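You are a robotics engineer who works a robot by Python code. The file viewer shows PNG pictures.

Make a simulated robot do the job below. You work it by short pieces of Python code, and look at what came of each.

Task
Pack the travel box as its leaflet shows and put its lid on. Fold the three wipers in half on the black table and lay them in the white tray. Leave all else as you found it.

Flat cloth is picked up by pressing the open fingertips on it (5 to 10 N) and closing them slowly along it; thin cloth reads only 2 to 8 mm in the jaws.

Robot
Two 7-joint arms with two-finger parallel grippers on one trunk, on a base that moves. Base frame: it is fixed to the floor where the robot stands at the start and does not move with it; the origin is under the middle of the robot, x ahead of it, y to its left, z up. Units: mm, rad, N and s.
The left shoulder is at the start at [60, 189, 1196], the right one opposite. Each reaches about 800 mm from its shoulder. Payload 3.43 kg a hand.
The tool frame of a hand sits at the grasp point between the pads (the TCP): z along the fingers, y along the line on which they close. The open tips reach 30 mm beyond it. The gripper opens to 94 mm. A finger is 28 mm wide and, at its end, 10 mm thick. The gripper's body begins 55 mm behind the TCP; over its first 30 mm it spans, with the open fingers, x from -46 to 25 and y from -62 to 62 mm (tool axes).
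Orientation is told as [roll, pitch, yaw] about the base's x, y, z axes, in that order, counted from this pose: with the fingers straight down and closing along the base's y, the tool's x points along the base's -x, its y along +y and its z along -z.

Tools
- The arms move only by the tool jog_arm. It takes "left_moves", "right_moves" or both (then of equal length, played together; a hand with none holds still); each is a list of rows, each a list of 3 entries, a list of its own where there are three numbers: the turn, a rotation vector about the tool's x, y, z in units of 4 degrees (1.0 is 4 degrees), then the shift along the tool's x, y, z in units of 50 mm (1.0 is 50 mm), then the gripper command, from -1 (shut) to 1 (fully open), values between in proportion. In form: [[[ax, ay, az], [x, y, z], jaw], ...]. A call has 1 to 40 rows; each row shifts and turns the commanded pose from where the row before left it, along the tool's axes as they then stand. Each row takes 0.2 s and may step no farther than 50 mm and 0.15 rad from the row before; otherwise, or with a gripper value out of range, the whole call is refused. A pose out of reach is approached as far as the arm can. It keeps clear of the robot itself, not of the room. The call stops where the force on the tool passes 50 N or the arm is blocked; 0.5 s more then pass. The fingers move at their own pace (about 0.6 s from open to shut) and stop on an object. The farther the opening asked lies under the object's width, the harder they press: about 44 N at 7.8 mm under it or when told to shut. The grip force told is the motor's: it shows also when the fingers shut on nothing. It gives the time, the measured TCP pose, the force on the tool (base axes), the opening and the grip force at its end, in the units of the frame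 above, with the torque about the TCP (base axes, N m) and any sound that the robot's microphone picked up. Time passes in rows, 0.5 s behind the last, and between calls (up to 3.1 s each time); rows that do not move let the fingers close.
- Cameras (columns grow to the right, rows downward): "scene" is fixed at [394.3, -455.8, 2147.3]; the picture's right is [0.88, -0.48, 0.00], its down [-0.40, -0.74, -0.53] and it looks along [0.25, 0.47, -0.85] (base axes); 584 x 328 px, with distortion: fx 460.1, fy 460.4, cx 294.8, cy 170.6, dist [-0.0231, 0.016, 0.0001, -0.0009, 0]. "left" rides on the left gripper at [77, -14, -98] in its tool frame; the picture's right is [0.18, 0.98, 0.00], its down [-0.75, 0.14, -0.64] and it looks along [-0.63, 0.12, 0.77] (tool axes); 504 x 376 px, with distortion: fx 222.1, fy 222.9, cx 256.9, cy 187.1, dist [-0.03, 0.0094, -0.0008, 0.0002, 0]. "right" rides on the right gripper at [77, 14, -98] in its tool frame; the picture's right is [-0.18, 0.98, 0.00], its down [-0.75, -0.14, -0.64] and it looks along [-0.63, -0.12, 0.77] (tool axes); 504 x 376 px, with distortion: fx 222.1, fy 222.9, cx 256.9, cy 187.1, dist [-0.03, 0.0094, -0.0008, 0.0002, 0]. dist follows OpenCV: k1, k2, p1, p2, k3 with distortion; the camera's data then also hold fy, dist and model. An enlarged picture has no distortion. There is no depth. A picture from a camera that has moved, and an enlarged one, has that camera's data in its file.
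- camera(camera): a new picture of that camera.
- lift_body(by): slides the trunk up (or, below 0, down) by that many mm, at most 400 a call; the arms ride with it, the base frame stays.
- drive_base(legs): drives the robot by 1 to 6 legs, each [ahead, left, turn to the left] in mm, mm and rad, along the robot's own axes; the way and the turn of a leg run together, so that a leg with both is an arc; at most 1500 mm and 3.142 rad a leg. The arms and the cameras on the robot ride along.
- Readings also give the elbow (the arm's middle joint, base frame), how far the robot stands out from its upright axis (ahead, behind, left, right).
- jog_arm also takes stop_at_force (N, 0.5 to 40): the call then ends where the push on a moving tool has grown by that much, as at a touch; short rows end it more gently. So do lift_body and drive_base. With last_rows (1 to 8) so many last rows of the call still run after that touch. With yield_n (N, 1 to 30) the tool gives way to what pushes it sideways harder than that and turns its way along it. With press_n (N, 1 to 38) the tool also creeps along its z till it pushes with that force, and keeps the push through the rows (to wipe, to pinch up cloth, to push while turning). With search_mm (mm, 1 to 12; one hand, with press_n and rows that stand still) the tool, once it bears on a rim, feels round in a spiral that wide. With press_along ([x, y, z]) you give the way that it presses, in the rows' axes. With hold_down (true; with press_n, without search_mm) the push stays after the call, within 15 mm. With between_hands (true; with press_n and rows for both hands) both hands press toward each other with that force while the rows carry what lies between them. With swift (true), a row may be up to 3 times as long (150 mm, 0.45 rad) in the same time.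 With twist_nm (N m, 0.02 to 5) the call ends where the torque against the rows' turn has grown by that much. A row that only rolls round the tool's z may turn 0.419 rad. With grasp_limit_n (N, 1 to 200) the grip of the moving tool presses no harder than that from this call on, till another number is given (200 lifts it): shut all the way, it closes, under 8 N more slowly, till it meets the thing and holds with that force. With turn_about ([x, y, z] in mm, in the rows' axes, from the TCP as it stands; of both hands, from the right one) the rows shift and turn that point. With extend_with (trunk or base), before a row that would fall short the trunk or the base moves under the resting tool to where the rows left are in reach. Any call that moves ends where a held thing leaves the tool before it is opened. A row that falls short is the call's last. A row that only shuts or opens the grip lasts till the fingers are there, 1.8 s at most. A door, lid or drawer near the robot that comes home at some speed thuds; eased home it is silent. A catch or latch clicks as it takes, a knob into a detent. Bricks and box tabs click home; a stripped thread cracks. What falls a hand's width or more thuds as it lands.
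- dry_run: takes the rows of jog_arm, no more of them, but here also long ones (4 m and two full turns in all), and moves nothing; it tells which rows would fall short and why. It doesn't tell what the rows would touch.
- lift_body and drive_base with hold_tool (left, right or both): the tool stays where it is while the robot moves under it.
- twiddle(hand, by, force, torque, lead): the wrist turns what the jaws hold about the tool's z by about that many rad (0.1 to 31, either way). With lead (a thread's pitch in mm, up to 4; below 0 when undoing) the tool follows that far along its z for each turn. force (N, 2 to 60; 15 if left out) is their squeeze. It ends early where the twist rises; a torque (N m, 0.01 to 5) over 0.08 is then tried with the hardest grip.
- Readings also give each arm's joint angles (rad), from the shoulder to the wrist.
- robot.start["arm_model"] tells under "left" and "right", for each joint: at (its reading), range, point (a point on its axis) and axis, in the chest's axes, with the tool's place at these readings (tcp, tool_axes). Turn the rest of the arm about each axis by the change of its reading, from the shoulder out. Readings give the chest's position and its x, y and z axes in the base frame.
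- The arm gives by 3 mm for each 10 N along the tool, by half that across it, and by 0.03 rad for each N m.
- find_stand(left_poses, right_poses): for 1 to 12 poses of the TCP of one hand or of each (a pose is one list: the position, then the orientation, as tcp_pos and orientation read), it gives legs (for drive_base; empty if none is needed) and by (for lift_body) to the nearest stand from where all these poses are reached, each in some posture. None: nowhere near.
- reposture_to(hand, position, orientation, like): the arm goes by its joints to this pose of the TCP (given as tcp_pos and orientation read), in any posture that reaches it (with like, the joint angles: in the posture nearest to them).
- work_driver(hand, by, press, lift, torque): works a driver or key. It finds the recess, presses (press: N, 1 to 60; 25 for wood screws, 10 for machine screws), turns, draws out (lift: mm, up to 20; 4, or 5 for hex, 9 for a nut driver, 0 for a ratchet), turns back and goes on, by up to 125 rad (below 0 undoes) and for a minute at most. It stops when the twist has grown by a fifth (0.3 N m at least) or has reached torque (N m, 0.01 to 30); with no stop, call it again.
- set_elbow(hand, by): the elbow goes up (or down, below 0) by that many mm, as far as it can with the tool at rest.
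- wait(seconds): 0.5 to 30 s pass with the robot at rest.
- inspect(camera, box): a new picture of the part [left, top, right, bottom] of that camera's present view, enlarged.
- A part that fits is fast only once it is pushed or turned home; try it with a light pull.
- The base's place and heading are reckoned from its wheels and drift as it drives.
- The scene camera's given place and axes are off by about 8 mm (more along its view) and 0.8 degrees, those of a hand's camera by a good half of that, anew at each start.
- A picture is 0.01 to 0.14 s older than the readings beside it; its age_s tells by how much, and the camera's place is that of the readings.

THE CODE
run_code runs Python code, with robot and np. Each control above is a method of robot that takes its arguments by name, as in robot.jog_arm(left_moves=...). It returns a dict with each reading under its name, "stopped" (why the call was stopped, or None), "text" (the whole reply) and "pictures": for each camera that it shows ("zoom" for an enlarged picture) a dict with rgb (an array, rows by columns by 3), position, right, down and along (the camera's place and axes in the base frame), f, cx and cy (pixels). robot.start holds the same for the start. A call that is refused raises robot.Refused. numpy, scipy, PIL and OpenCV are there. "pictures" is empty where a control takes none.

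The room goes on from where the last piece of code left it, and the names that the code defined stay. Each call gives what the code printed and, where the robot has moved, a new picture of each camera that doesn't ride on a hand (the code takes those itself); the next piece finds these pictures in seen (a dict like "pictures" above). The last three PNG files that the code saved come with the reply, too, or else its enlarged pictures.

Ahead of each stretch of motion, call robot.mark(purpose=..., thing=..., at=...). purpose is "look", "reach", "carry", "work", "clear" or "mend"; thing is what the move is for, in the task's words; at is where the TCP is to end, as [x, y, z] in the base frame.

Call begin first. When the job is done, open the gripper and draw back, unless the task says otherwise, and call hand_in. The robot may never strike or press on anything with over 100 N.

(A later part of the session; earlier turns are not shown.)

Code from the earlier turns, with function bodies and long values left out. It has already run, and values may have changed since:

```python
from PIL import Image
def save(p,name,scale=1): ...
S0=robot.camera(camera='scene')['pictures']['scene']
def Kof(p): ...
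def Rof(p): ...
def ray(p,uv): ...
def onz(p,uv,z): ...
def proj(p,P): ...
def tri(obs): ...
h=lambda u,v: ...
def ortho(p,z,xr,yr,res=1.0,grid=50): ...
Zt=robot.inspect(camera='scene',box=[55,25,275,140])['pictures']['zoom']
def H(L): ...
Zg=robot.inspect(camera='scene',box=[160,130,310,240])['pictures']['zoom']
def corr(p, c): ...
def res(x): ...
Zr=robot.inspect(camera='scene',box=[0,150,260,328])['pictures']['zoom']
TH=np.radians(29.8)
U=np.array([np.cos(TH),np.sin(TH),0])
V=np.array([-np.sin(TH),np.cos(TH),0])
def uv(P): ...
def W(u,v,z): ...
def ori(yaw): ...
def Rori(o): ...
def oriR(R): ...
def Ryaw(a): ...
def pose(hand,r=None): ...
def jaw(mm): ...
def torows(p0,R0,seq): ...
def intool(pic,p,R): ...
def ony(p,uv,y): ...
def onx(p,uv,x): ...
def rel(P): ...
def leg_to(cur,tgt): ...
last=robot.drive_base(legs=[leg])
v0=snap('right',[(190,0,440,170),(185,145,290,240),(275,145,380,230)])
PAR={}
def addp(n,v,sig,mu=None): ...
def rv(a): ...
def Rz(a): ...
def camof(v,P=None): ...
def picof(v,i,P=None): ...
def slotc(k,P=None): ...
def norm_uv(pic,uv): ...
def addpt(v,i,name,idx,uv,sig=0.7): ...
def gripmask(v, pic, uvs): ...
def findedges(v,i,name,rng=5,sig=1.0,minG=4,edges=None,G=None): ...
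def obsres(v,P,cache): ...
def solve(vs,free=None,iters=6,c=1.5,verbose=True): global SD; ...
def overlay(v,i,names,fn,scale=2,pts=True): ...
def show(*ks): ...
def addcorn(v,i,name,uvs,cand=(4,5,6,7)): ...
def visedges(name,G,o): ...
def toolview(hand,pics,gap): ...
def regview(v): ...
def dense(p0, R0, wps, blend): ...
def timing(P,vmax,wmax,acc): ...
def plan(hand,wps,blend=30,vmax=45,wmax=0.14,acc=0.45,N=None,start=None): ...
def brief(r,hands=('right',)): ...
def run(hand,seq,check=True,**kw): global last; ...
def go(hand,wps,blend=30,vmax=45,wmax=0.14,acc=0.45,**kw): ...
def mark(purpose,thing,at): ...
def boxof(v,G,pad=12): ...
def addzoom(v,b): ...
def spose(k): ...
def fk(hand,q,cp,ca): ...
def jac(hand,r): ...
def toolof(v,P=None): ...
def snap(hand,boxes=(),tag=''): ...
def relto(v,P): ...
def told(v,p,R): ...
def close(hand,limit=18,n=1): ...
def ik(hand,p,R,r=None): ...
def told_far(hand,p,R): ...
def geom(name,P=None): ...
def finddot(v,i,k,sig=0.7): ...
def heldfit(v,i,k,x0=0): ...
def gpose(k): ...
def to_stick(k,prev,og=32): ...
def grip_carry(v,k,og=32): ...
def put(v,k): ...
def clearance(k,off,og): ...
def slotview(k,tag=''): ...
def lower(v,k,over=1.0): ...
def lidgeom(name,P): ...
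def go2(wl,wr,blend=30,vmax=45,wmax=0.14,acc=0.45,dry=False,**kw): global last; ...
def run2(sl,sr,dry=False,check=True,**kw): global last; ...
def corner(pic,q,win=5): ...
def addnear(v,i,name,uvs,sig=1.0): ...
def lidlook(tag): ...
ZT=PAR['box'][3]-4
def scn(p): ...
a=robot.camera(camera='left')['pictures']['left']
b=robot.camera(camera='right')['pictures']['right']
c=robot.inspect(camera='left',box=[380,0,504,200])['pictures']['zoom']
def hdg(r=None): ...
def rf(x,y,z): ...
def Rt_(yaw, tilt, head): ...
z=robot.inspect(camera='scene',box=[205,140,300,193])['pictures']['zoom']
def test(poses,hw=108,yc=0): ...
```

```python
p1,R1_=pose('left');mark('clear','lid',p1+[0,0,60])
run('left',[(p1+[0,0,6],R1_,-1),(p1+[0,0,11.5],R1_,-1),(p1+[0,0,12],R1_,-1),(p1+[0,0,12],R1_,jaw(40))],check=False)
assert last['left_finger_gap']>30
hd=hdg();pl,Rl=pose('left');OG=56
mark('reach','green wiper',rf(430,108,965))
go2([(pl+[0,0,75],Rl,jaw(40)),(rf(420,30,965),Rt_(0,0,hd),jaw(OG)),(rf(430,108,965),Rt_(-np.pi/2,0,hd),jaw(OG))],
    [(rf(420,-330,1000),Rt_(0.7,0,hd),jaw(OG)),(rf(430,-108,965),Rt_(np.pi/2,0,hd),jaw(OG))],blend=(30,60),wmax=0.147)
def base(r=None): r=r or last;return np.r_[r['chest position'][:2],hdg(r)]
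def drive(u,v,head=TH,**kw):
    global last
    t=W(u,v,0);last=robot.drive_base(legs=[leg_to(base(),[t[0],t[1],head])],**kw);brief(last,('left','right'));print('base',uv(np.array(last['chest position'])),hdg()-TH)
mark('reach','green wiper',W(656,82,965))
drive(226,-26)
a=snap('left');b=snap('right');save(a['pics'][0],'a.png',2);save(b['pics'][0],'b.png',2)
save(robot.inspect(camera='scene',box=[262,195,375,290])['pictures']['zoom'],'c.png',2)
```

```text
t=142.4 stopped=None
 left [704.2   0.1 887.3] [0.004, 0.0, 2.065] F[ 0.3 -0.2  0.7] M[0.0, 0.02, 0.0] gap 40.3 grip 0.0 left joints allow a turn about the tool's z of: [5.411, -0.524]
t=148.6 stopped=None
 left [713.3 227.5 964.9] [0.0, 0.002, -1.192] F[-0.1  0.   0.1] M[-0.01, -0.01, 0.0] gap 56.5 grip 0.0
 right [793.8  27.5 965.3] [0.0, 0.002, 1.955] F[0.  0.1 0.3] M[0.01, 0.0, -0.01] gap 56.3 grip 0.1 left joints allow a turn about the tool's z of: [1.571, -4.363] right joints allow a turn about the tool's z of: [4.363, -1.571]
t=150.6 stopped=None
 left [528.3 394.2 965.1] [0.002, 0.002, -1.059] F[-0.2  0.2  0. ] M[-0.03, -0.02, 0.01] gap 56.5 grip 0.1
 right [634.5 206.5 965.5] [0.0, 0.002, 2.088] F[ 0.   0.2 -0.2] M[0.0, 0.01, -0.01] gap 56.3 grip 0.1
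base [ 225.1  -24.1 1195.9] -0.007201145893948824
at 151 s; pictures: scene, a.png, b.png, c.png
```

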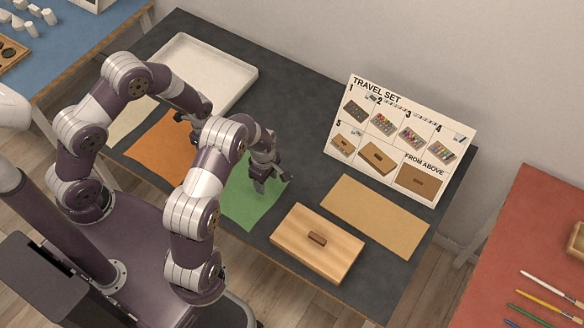

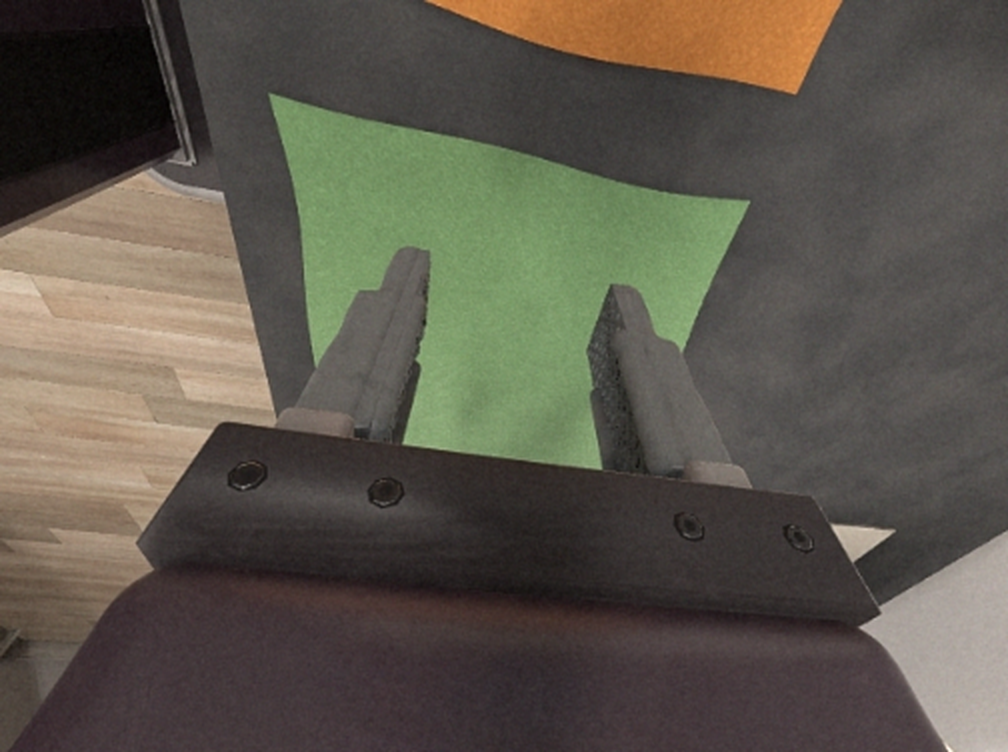

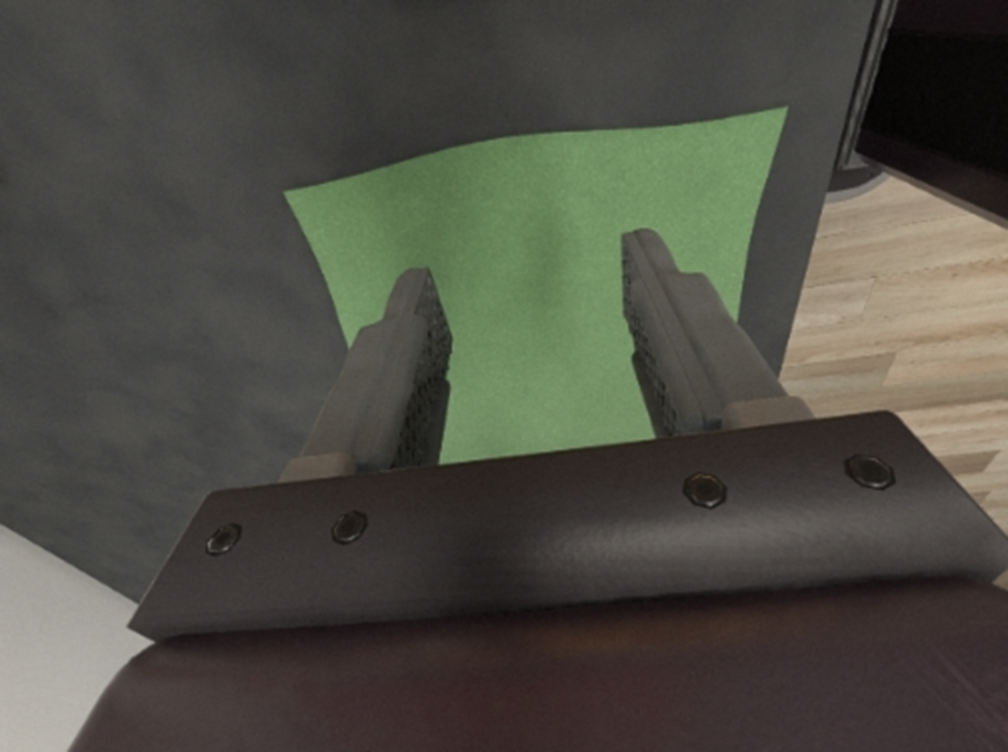

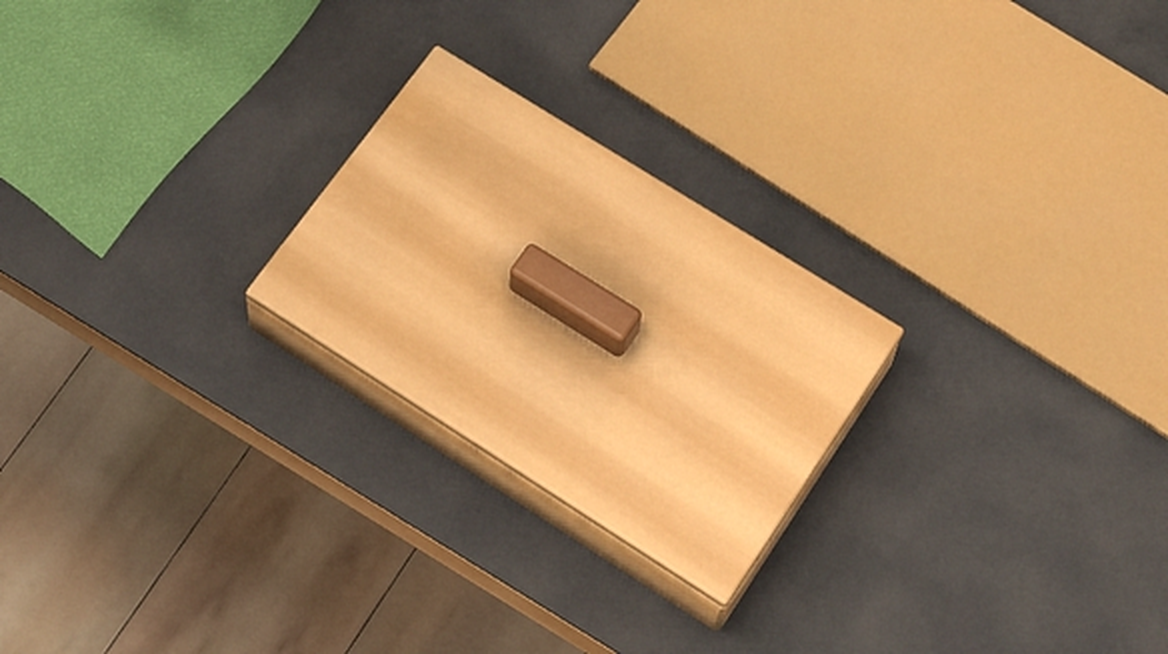

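```python
def tpic(pic):
    q=dict(pic);Rw=Rz(TH).T;q['position']=Rw@pic['position'];q['right'],q['down'],q['along']=(Rw@Rof(pic)).T;return q
def tortho(pic,z,ur,vr,res=0.6,grid=50): return ortho(tpic(pic),z,ur,vr,res,grid)
def side(ims,fn):
    w=sum(i.width for i in ims)+6*(len(ims)-1);o=Image.new('RGB',(w,max(i.height for i in ims)),'white');x=0
    for i in ims: o.paste(i,(x,0));x+=i.width+6
    o.save(fn)
cl=uv(onz(picof(a,0),H([(268,92),(750,200)]),ZT+1));cr=uv(onz(picof(b,0),H([(789,106),(283,191)]),ZT+1));print(cl,cr)
print('edge mid',uv(onz(picof(a,0),H([(520,153)]),ZT+1)),uv(onz(picof(b,0),H([(520,134)]),ZT+1)))
print('tools',uv(toolof(a)[0]),uv(a['p_read']),oriR(toolof(a)[1])*1000,uv(toolof(b)[0]),uv(b['p_read']),oriR(toolof(b)[1])*1000)
side([tortho(picof(a,0),ZT,(480,850),(-170,200)),tortho(picof(b,0),ZT,(480,850),(-220,150))],'a.png')
```

```text
[[532.2 104.5 822.2]
 [781.3  98.8 822.2]] [[ 529.3 -148.1  822.2]
 [ 779.7 -154.2  822.2]]
edge mid [[654.5  98.9 822.2]] [[ 654.3 -158.   822.2]]
tools [655.7  79.5 966.5] [654.3  79.5 965.1] [    5.5    -2.1 -1058.2] [ 656.  -136.1  963.8] [ 653.2 -136.1  965.5] [  -0.3    2.6 2091.5]
at 151 s; pictures: a.png
```

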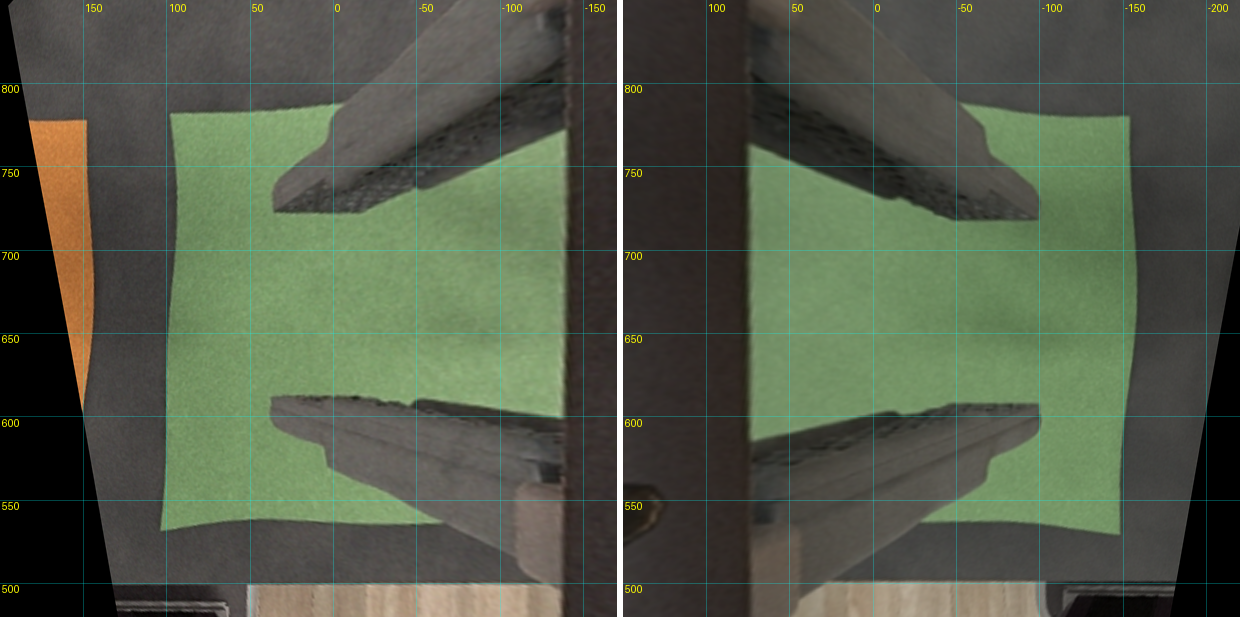

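```python
YL,YR=-np.pi/2,np.pi/2
def tipP(u,v,z,tilt,yaw,rot=0):
    R=Rt_(yaw,tilt,TH+rot);return W(u,v,z)-30*R[:,2],R
ROT=-0.01
pl,Rl=told(a,*tipP(658,79,ZT+6,0,YL,ROT));pr,Rr=told(b,*tipP(656,-131,ZT+6,0,YR,ROT))
mark('reach','green wiper',pl-[0,0,5])
go2([(pl,Rl,jaw(OG))],[(pr,Rr,jaw(OG))],vmax=35,acc=0.4,grasp_limit_n=200)
def still(js,**kw):
    global last
    rows=[[[0,0,0],[0,0,0],float(j)] for j in js];last=robot.jog_arm(left_moves=rows,right_moves=rows,**kw);brief(last,('left','right'));print(last.get('left_mean force'),last.get('right_mean force'))
M0={hd:np.array(last[hd+'_moment']) for hd in('left','right')}
mark('work','green wiper',pl-[0,0,5])
still([jaw(OG)]*5,press_n=7)
for hd in('left','right'): print(hd,'moment about v',(np.array(last[hd+'_moment'])-M0[hd])@V,'about u',(np.array(last[hd+'_moment'])-M0[hd])@U)
a2=snap('left',[(150,40,370,215)]);b2=snap('right',[(150,40,370,215)]);save(a2['pics'][1],'a.png',2);save(b2['pics'][1],'b.png',2)
```

```text
t=152.2 stopped=None
 left [531.6 394.2 855.9] [-0.007, 0.002, -1.06] F[0.  0.  0.2] M[-0.01, 0.01, 0.01] gap 56.5 grip 0.0
 right [632.8 210.1 858.3] [-0.002, -0.001, 2.079] F[ 0.1 -0.1 -0.1] M[0.03, 0.02, 0.0] gap 56.3 grip 0.0 left joints allow a turn about the tool's z of: [1.571, -4.363] right joints allow a turn about the tool's z of: [4.363, -1.571]
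t=153.5 stopped=None
 left [531.6 394.5 848.9] [-0.005, 0.004, -1.059] F[ 0.7 -1.   7.7] M[-0.04, 0.07, 0.0] gap 56.5 grip 0.0
 right [632.7 210.4 853.8] [-0.002, -0.001, 2.077] F[-1.7  1.3  7.2] M[-0.09, 0.1, -0.04] gap 56.3 grip 0.1 left joints allow a turn about the tool's z of: [1.571, -4.363] right joints allow a turn about the tool's z of: [4.363, -1.571]
[0.3, 0.01, 2.4] [-0.63, 0.79, 3.33]
left moment about v 0.06697514603296237 about u 0.0037854740605854733
right moment about v 0.1290581115928209 about u -0.06437393752206698
at 154 s; pictures: scene, a.png, b.png
```

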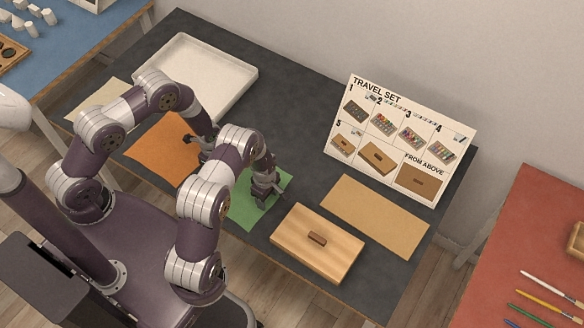

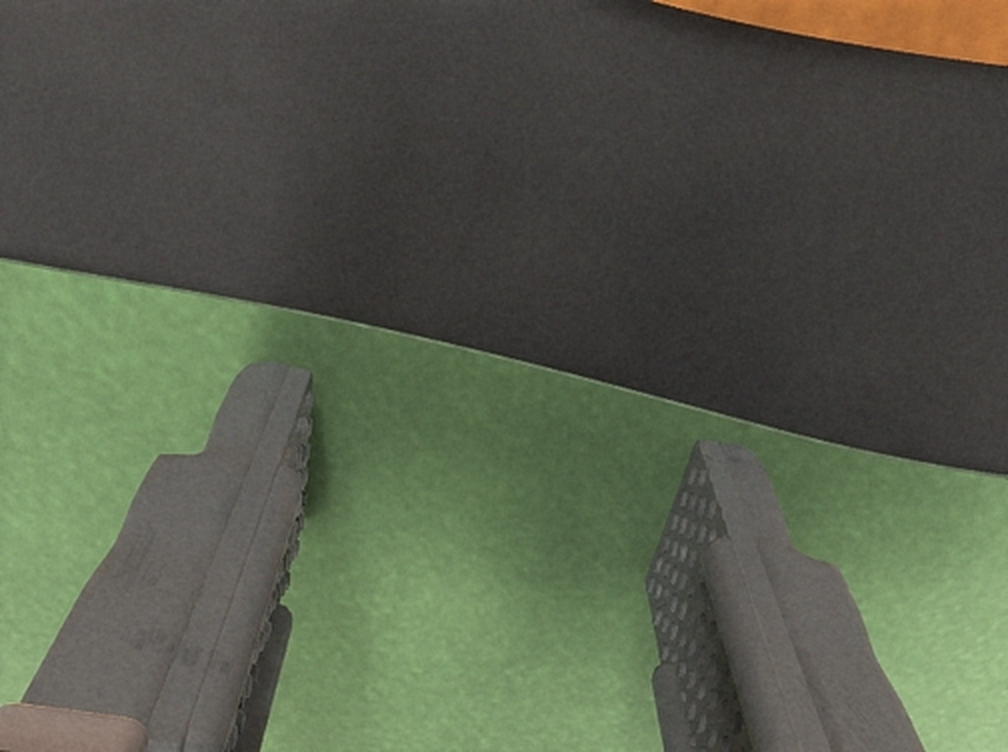

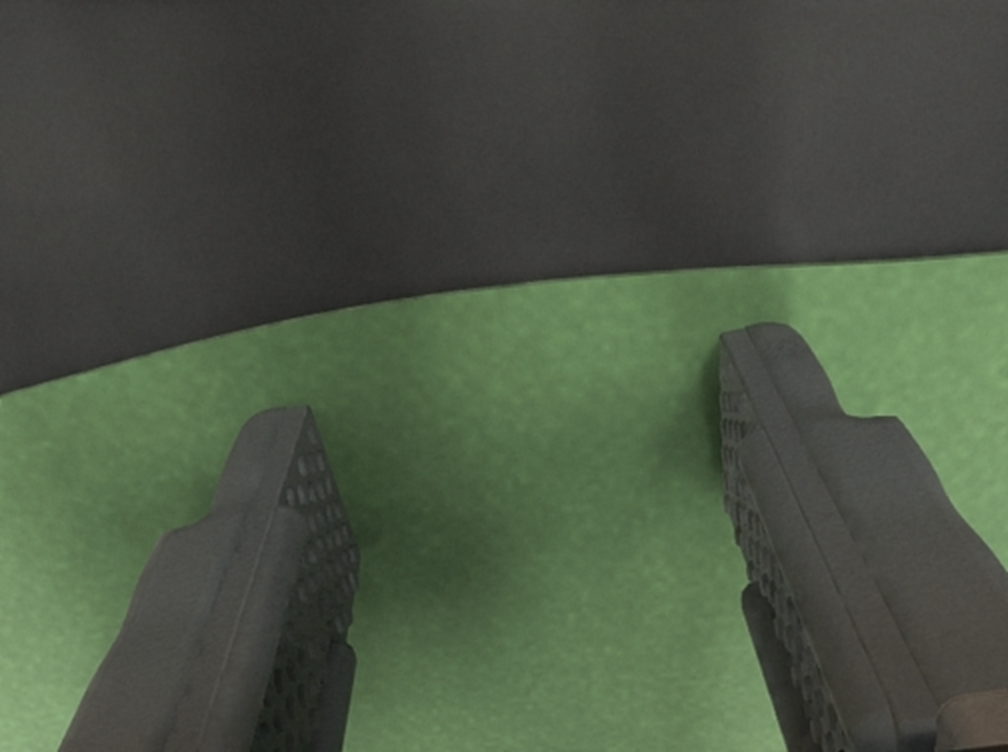

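```python
def pinch(js,tl=0,tr=0,press=7):
    pl,Rl=pose('left');pr,Rr=pose('right')
    Rl=rv(-V*tl)@Rl;Rr=rv(-V*tr)@Rr
    run2([(pl,Rl,j) for j in js],[(pr,Rr,j) for j in js],check=False,press_n=press)
CL=[jaw(g) for g in (56,50,44,38,32,26,20,14)]+[-1,-1,-1]
pinch(CL,-0.002,-0.003)
def look(fn=('a.png','b.png'),box=None):
    a=snap('left',[box] if box else []);b=snap('right',[box] if box else []);save(a['pics'][-1],fn[0],2);save(b['pics'][-1],fn[1],2);return a,b
a2,b2=look()
save(robot.inspect(camera='scene',box=[190,135,310,240])['pictures']['zoom'],'c.png',2)
```

```text
t=157.9 stopped=None
 left [532.5 394.7 848.8] [-0.007, 0.005, -1.065] F[ 0.9 -0.3  6.7] M[0.01, 0.01, 0.01] gap 2.3 grip 43.9
 right [632.9 210.7 853.7] [0.0, 0.002, 2.075] F[-1.8  0.1  7.2] M[-0.06, 0.02, -0.03] gap 2.3 grip 44.1 left joints allow a turn about the tool's z of: [1.571, -4.363] right joints allow a turn about the tool's z of: [4.363, -1.571]
at 158 s; pictures: scene, a.png, b.png, c.png
```

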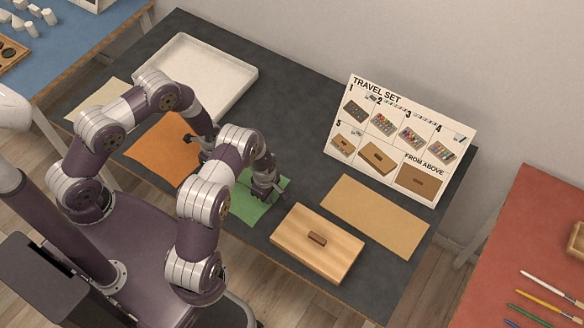

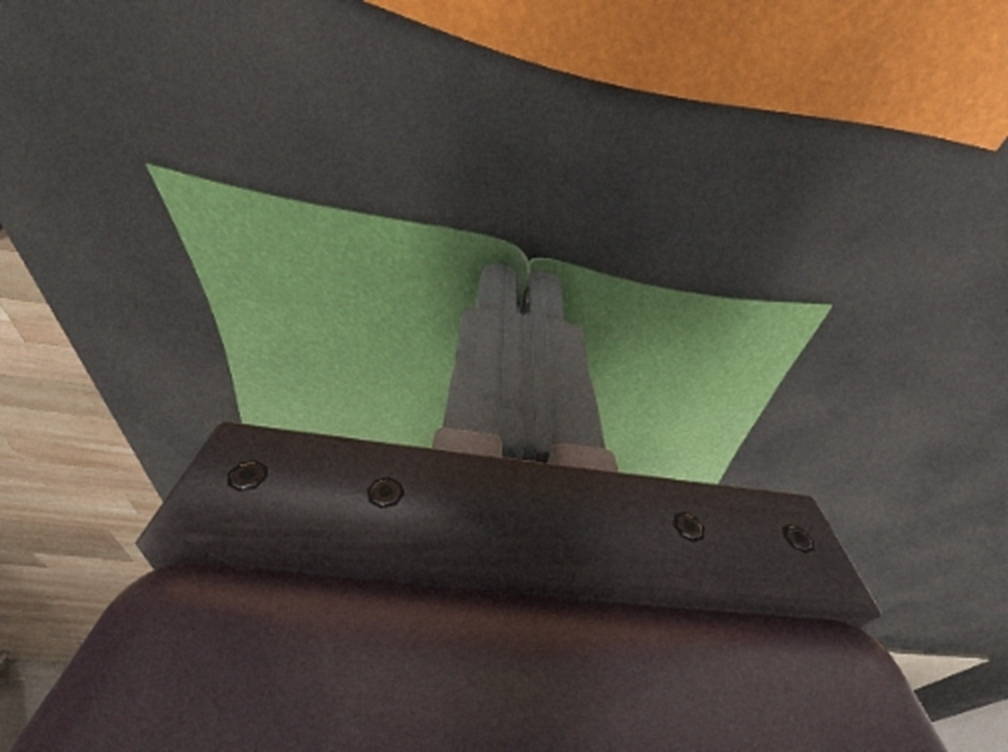

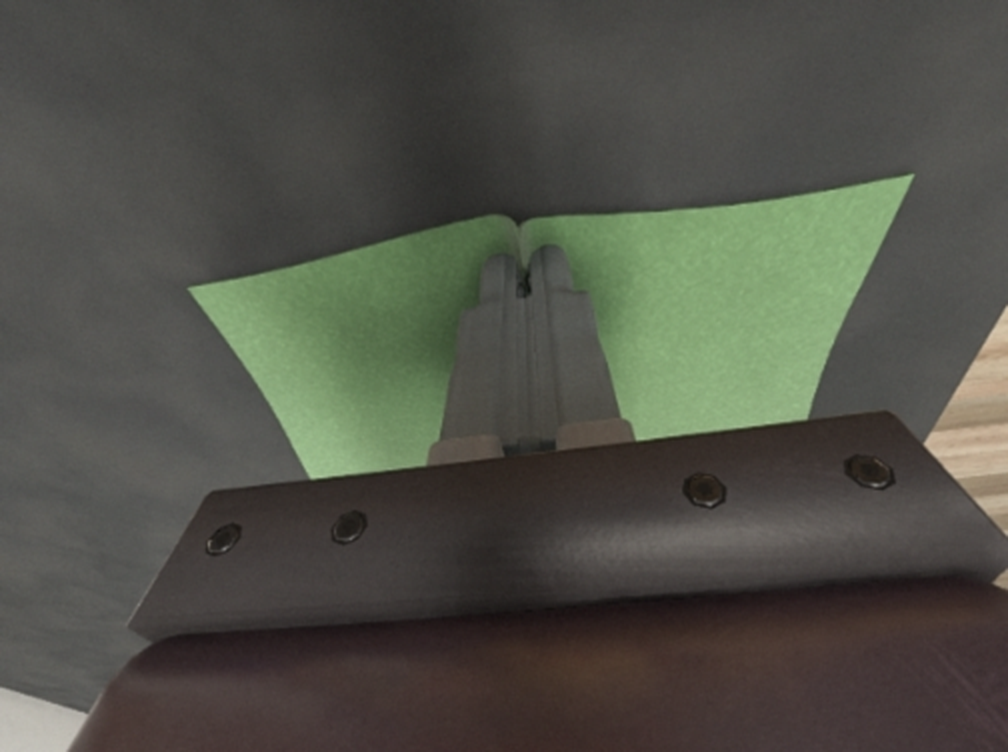

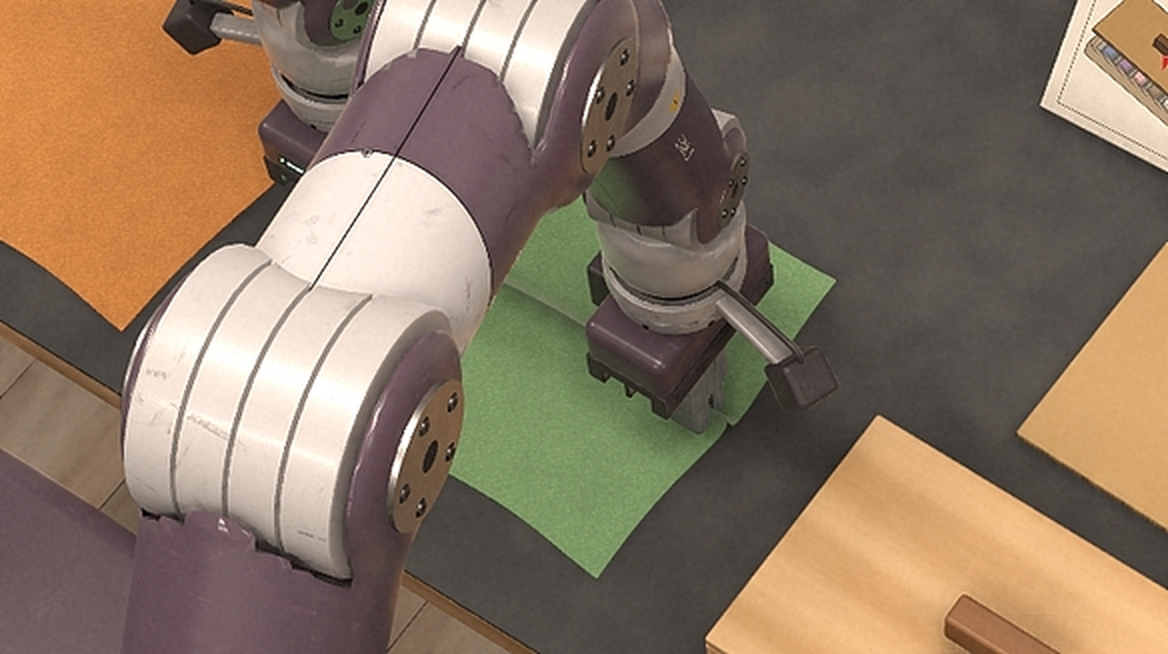

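```python
print(uv(onz(picof(a2,0),H([(145,162),(832,305)]),ZT+1)),uv(toolof(a2)[0]));print(uv(onz(picof(b2,0),H([(914,173),(187,287)]),ZT+1)),uv(toolof(b2)[0]))
a3,b3=look(box=(220,95,305,175))
```

```text
[[552.2 105.2 822.2]
 [762.8  98.  822.2]] [659.9  77.7 850.1]
[[ 549.3 -148.2  822.2]
 [ 761.2 -154.3  822.2]] [ 655.8 -131.9  851.5]
at 158 s; pictures: a.png, b.png
```

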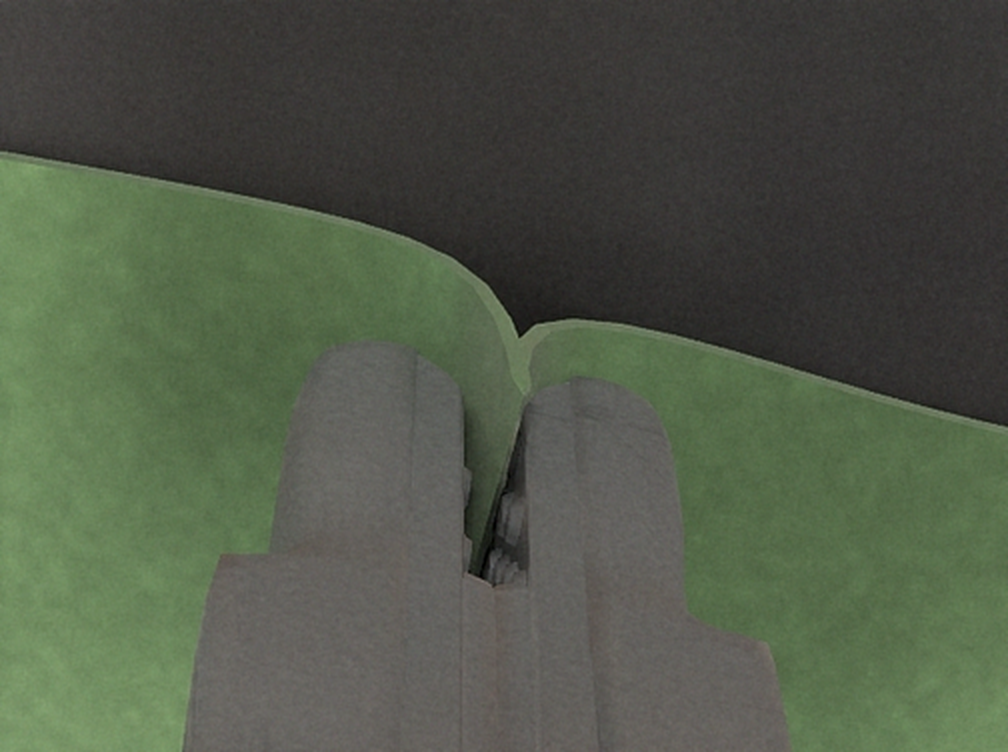

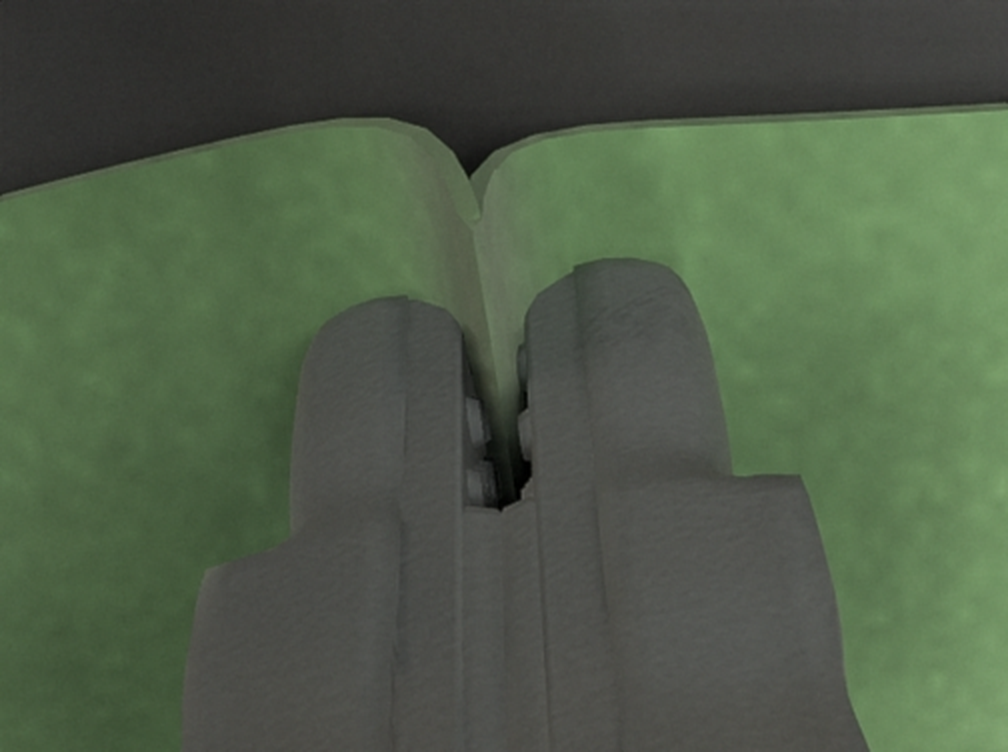

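```python
def tip(hand): p,R=pose(hand);return p+30*R[:,2]
ZC={hd:tip(hd)[2] for hd in('left','right')};print(ZC)
def setgrip():
    global GO
    c=(uv(tip('left'))+uv(tip('right')))/2;GO={hd:(uv(tip(hd))-c)[:2] for hd in('left','right')};return c
def pair(pts,j=-1):
    # pts: (u,v,h,tilt[,jaw]) of the middle between the fingertips
    out=[]
    for hd,yw in (('left',YL),('right',YR)):
        out.append([(*tipP(q[0]+GO[hd][0],q[1]+GO[hd][1],ZC[hd]+q[2],q[3],yw,ROT),q[4] if len(q)>4 else j) for q in pts])
    return out
c=setgrip();print(c,GO);vc=c[1]
mark('work','green wiper',W(745,vc+105,ZT+148))
go2(*pair([(c[0]+2,vc,75,0),(c[0]+30,vc,125,0.05),(745,vc,122,0.1)]),blend=40,vmax=26,acc=0.4)
a3,b3=look()
save(robot.inspect(camera='scene',box=[190,115,320,230])['pictures']['zoom'],'c.png',2)
```

```text
{'left': np.float64(818.80110998703), 'right': np.float64(823.70005999998)}
[656.  -26.9 821.3] {'left': array([  2.1, 104.9]), 'right': array([  -2.1, -104.9])}
t=160.5 stopped=None
 left [605.6 437.3 968. ] [0.1, 0.002, -1.056] F[ 0.2 -0.6 -0.2] M[-0.04, 0.02, 0.0] gap 2.3 grip 43.5
 right [707.8 253.3 973.1] [-0.094, 0.0, 2.086] F[-0.5  0.7  0. ] M[0.0, 0.02, 0.0] gap 2.3 grip 43.2 left joints allow a turn about the tool's z of: [1.571, -4.363] right joints allow a turn about the tool's z of: [4.363, -1.571]
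at 162 s; pictures: scene, a.png, b.png, c.png
```

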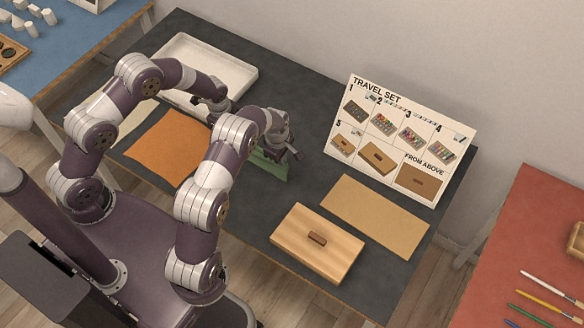

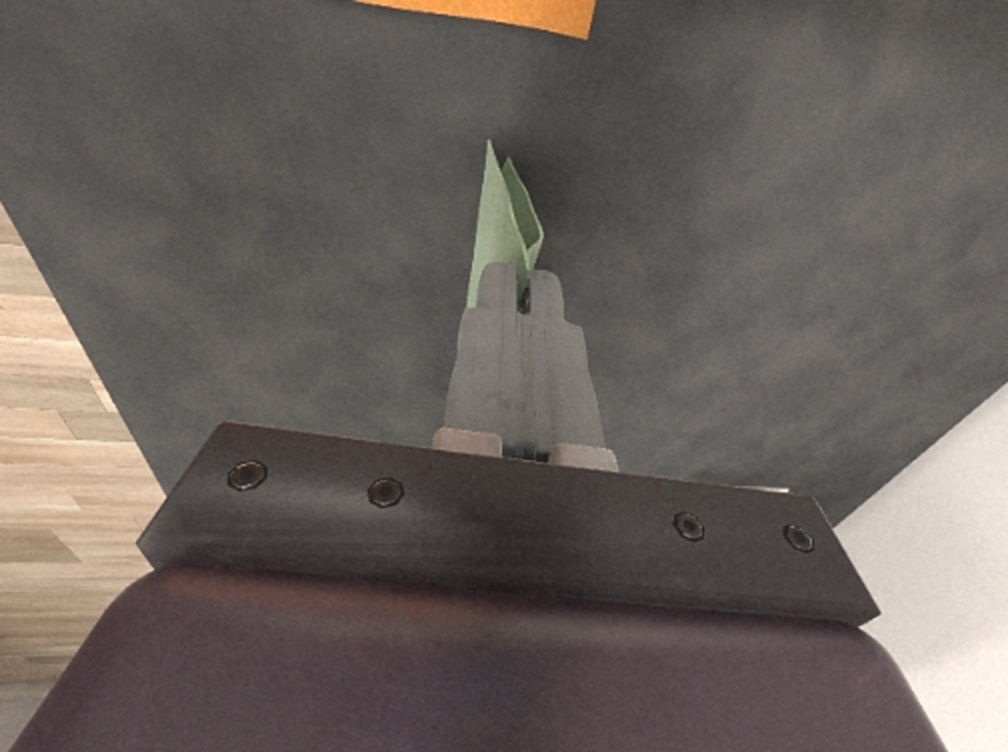

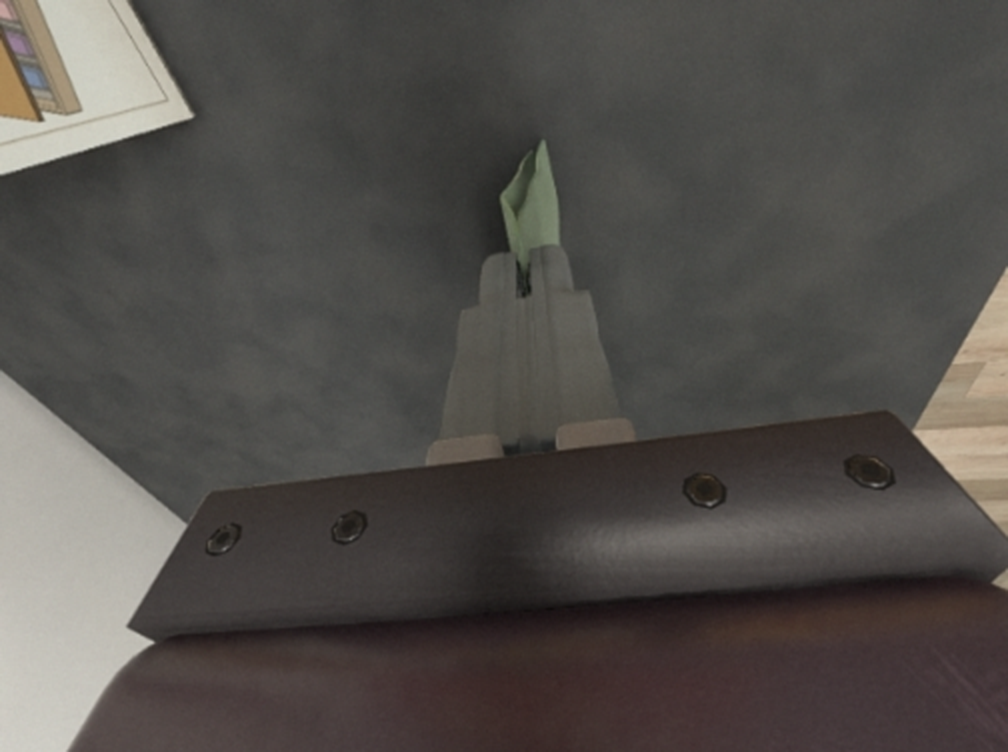

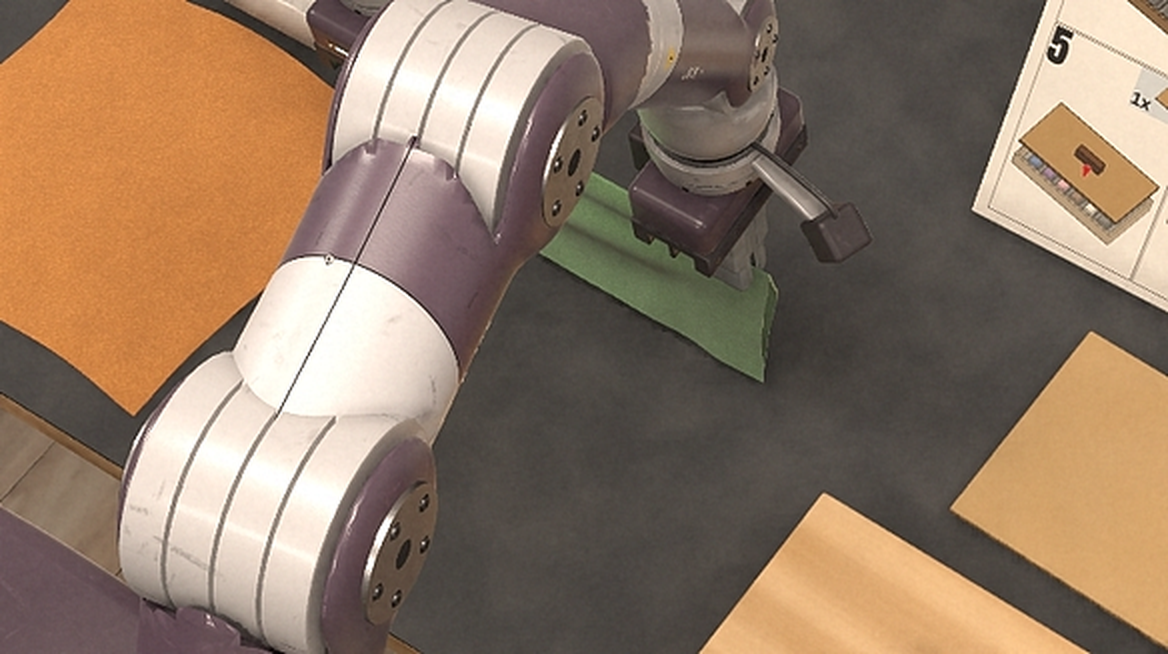

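```python
mark('work','green wiper',W(618,vc+105,ZT+38))
go2(*pair([(705,vc,90,0.15),(625,vc,9,0.25)]),blend=25,vmax=20,acc=0.4)
a3,b3=look()
save(robot.inspect(camera='scene',box=[190,125,320,235])['pictures']['zoom'],'c.png',2)
```

```text
t=164.4 stopped=None
 left [498.8 375.4 857. ] [0.248, 0.0, -1.065] F[-0.7 -0.3  0.7] M[-0.03, 0.03, 0.01] gap 2.3 grip 44.3
 right [599.4 192.8 861.4] [-0.251, 0.0, 2.075] F[ 0.5  0.4 -0.1] M[-0.04, 0.07, -0.01] gap 2.3 grip 44.1 left joints allow a turn about the tool's z of: [4.538, -3.84] right joints allow a turn about the tool's z of: [3.84, -4.538]
at 164 s; pictures: scene, a.png, b.png, c.png
```

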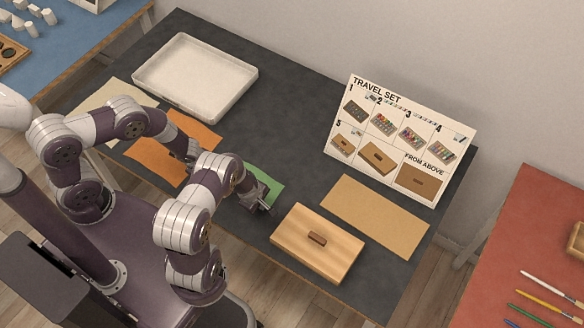

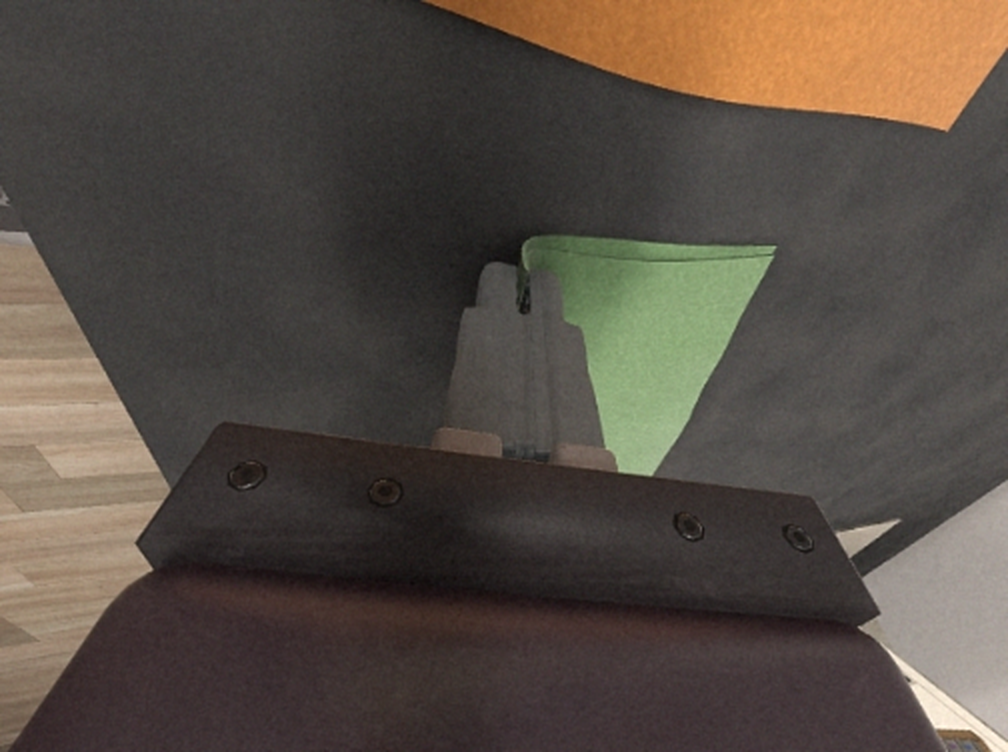

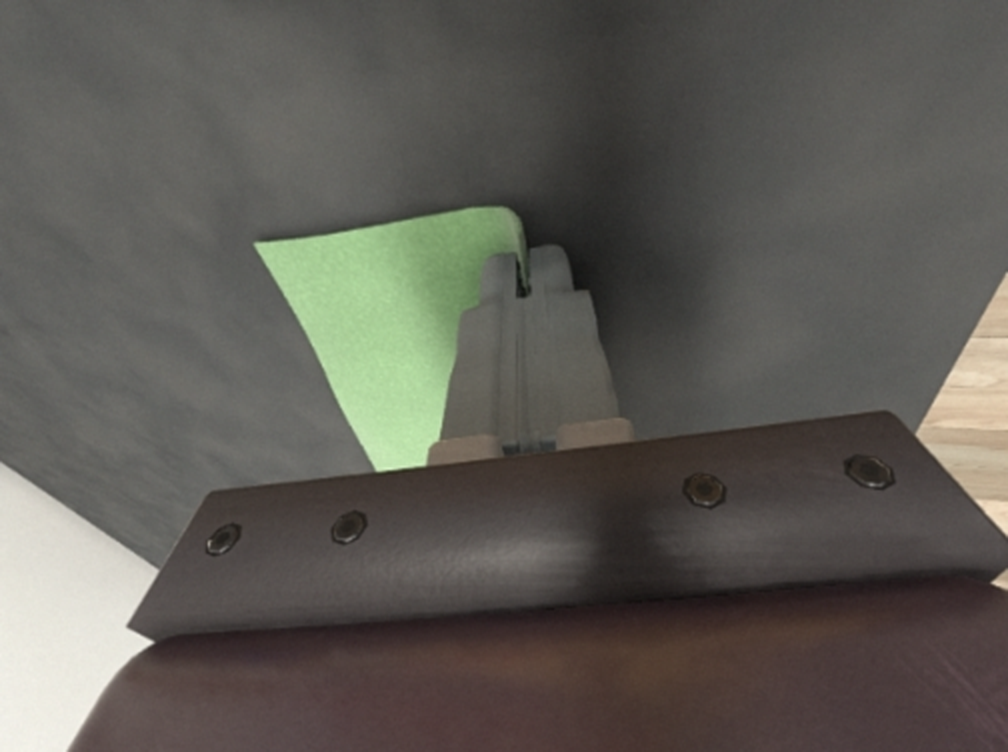

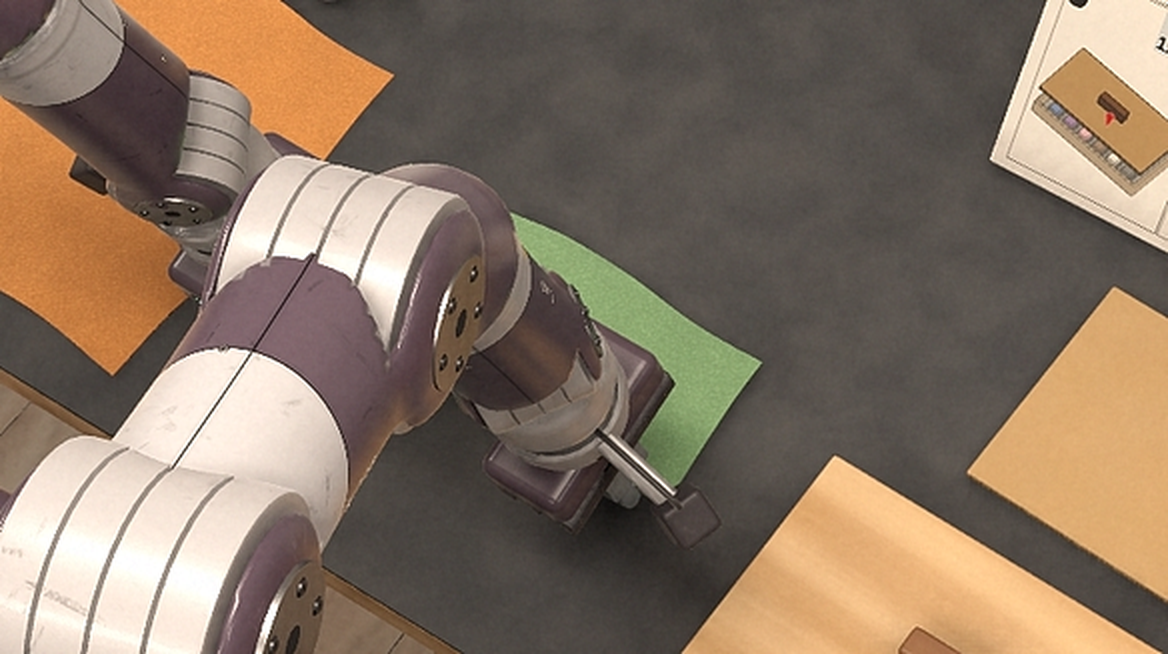

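```python
mark('clear','green wiper',W(618,vc+105,ZT+62))
sl,sr=pair([(623,vc,10,0.25,jaw(24)),(619,vc,13,0.23,jaw(44)),(616,vc,19,0.18,jaw(56)),(618,vc,26,0.12,jaw(56)),(620,vc,28,0.07,jaw(56))])
run2(sl,sr)
a3,b3=look(box=(170,50,420,215))
save(robot.inspect(camera='scene',box=[205,150,300,230])['pictures']['zoom'],'c.png',2)
```

```text
t=166.1 stopped=None
 left [498.9 375.9 877. ] [0.073, 0.0, -1.056] F[-0.1  0.   0. ] M[-0.01, 0.0, 0.01] gap 56.5 grip 0.1
 right [599.6 190.5 881.2] [-0.072, -0.004, 2.084] F[ 0.   0.2 -0.1] M[-0.02, 0.0, -0.01] gap 56.5 grip 0.2 left joints allow a turn about the tool's z of: [4.363, -4.189] right joints allow a turn about the tool's z of: [4.189, -4.363]
at 166 s; pictures: scene, a.png, b.png, c.png
```

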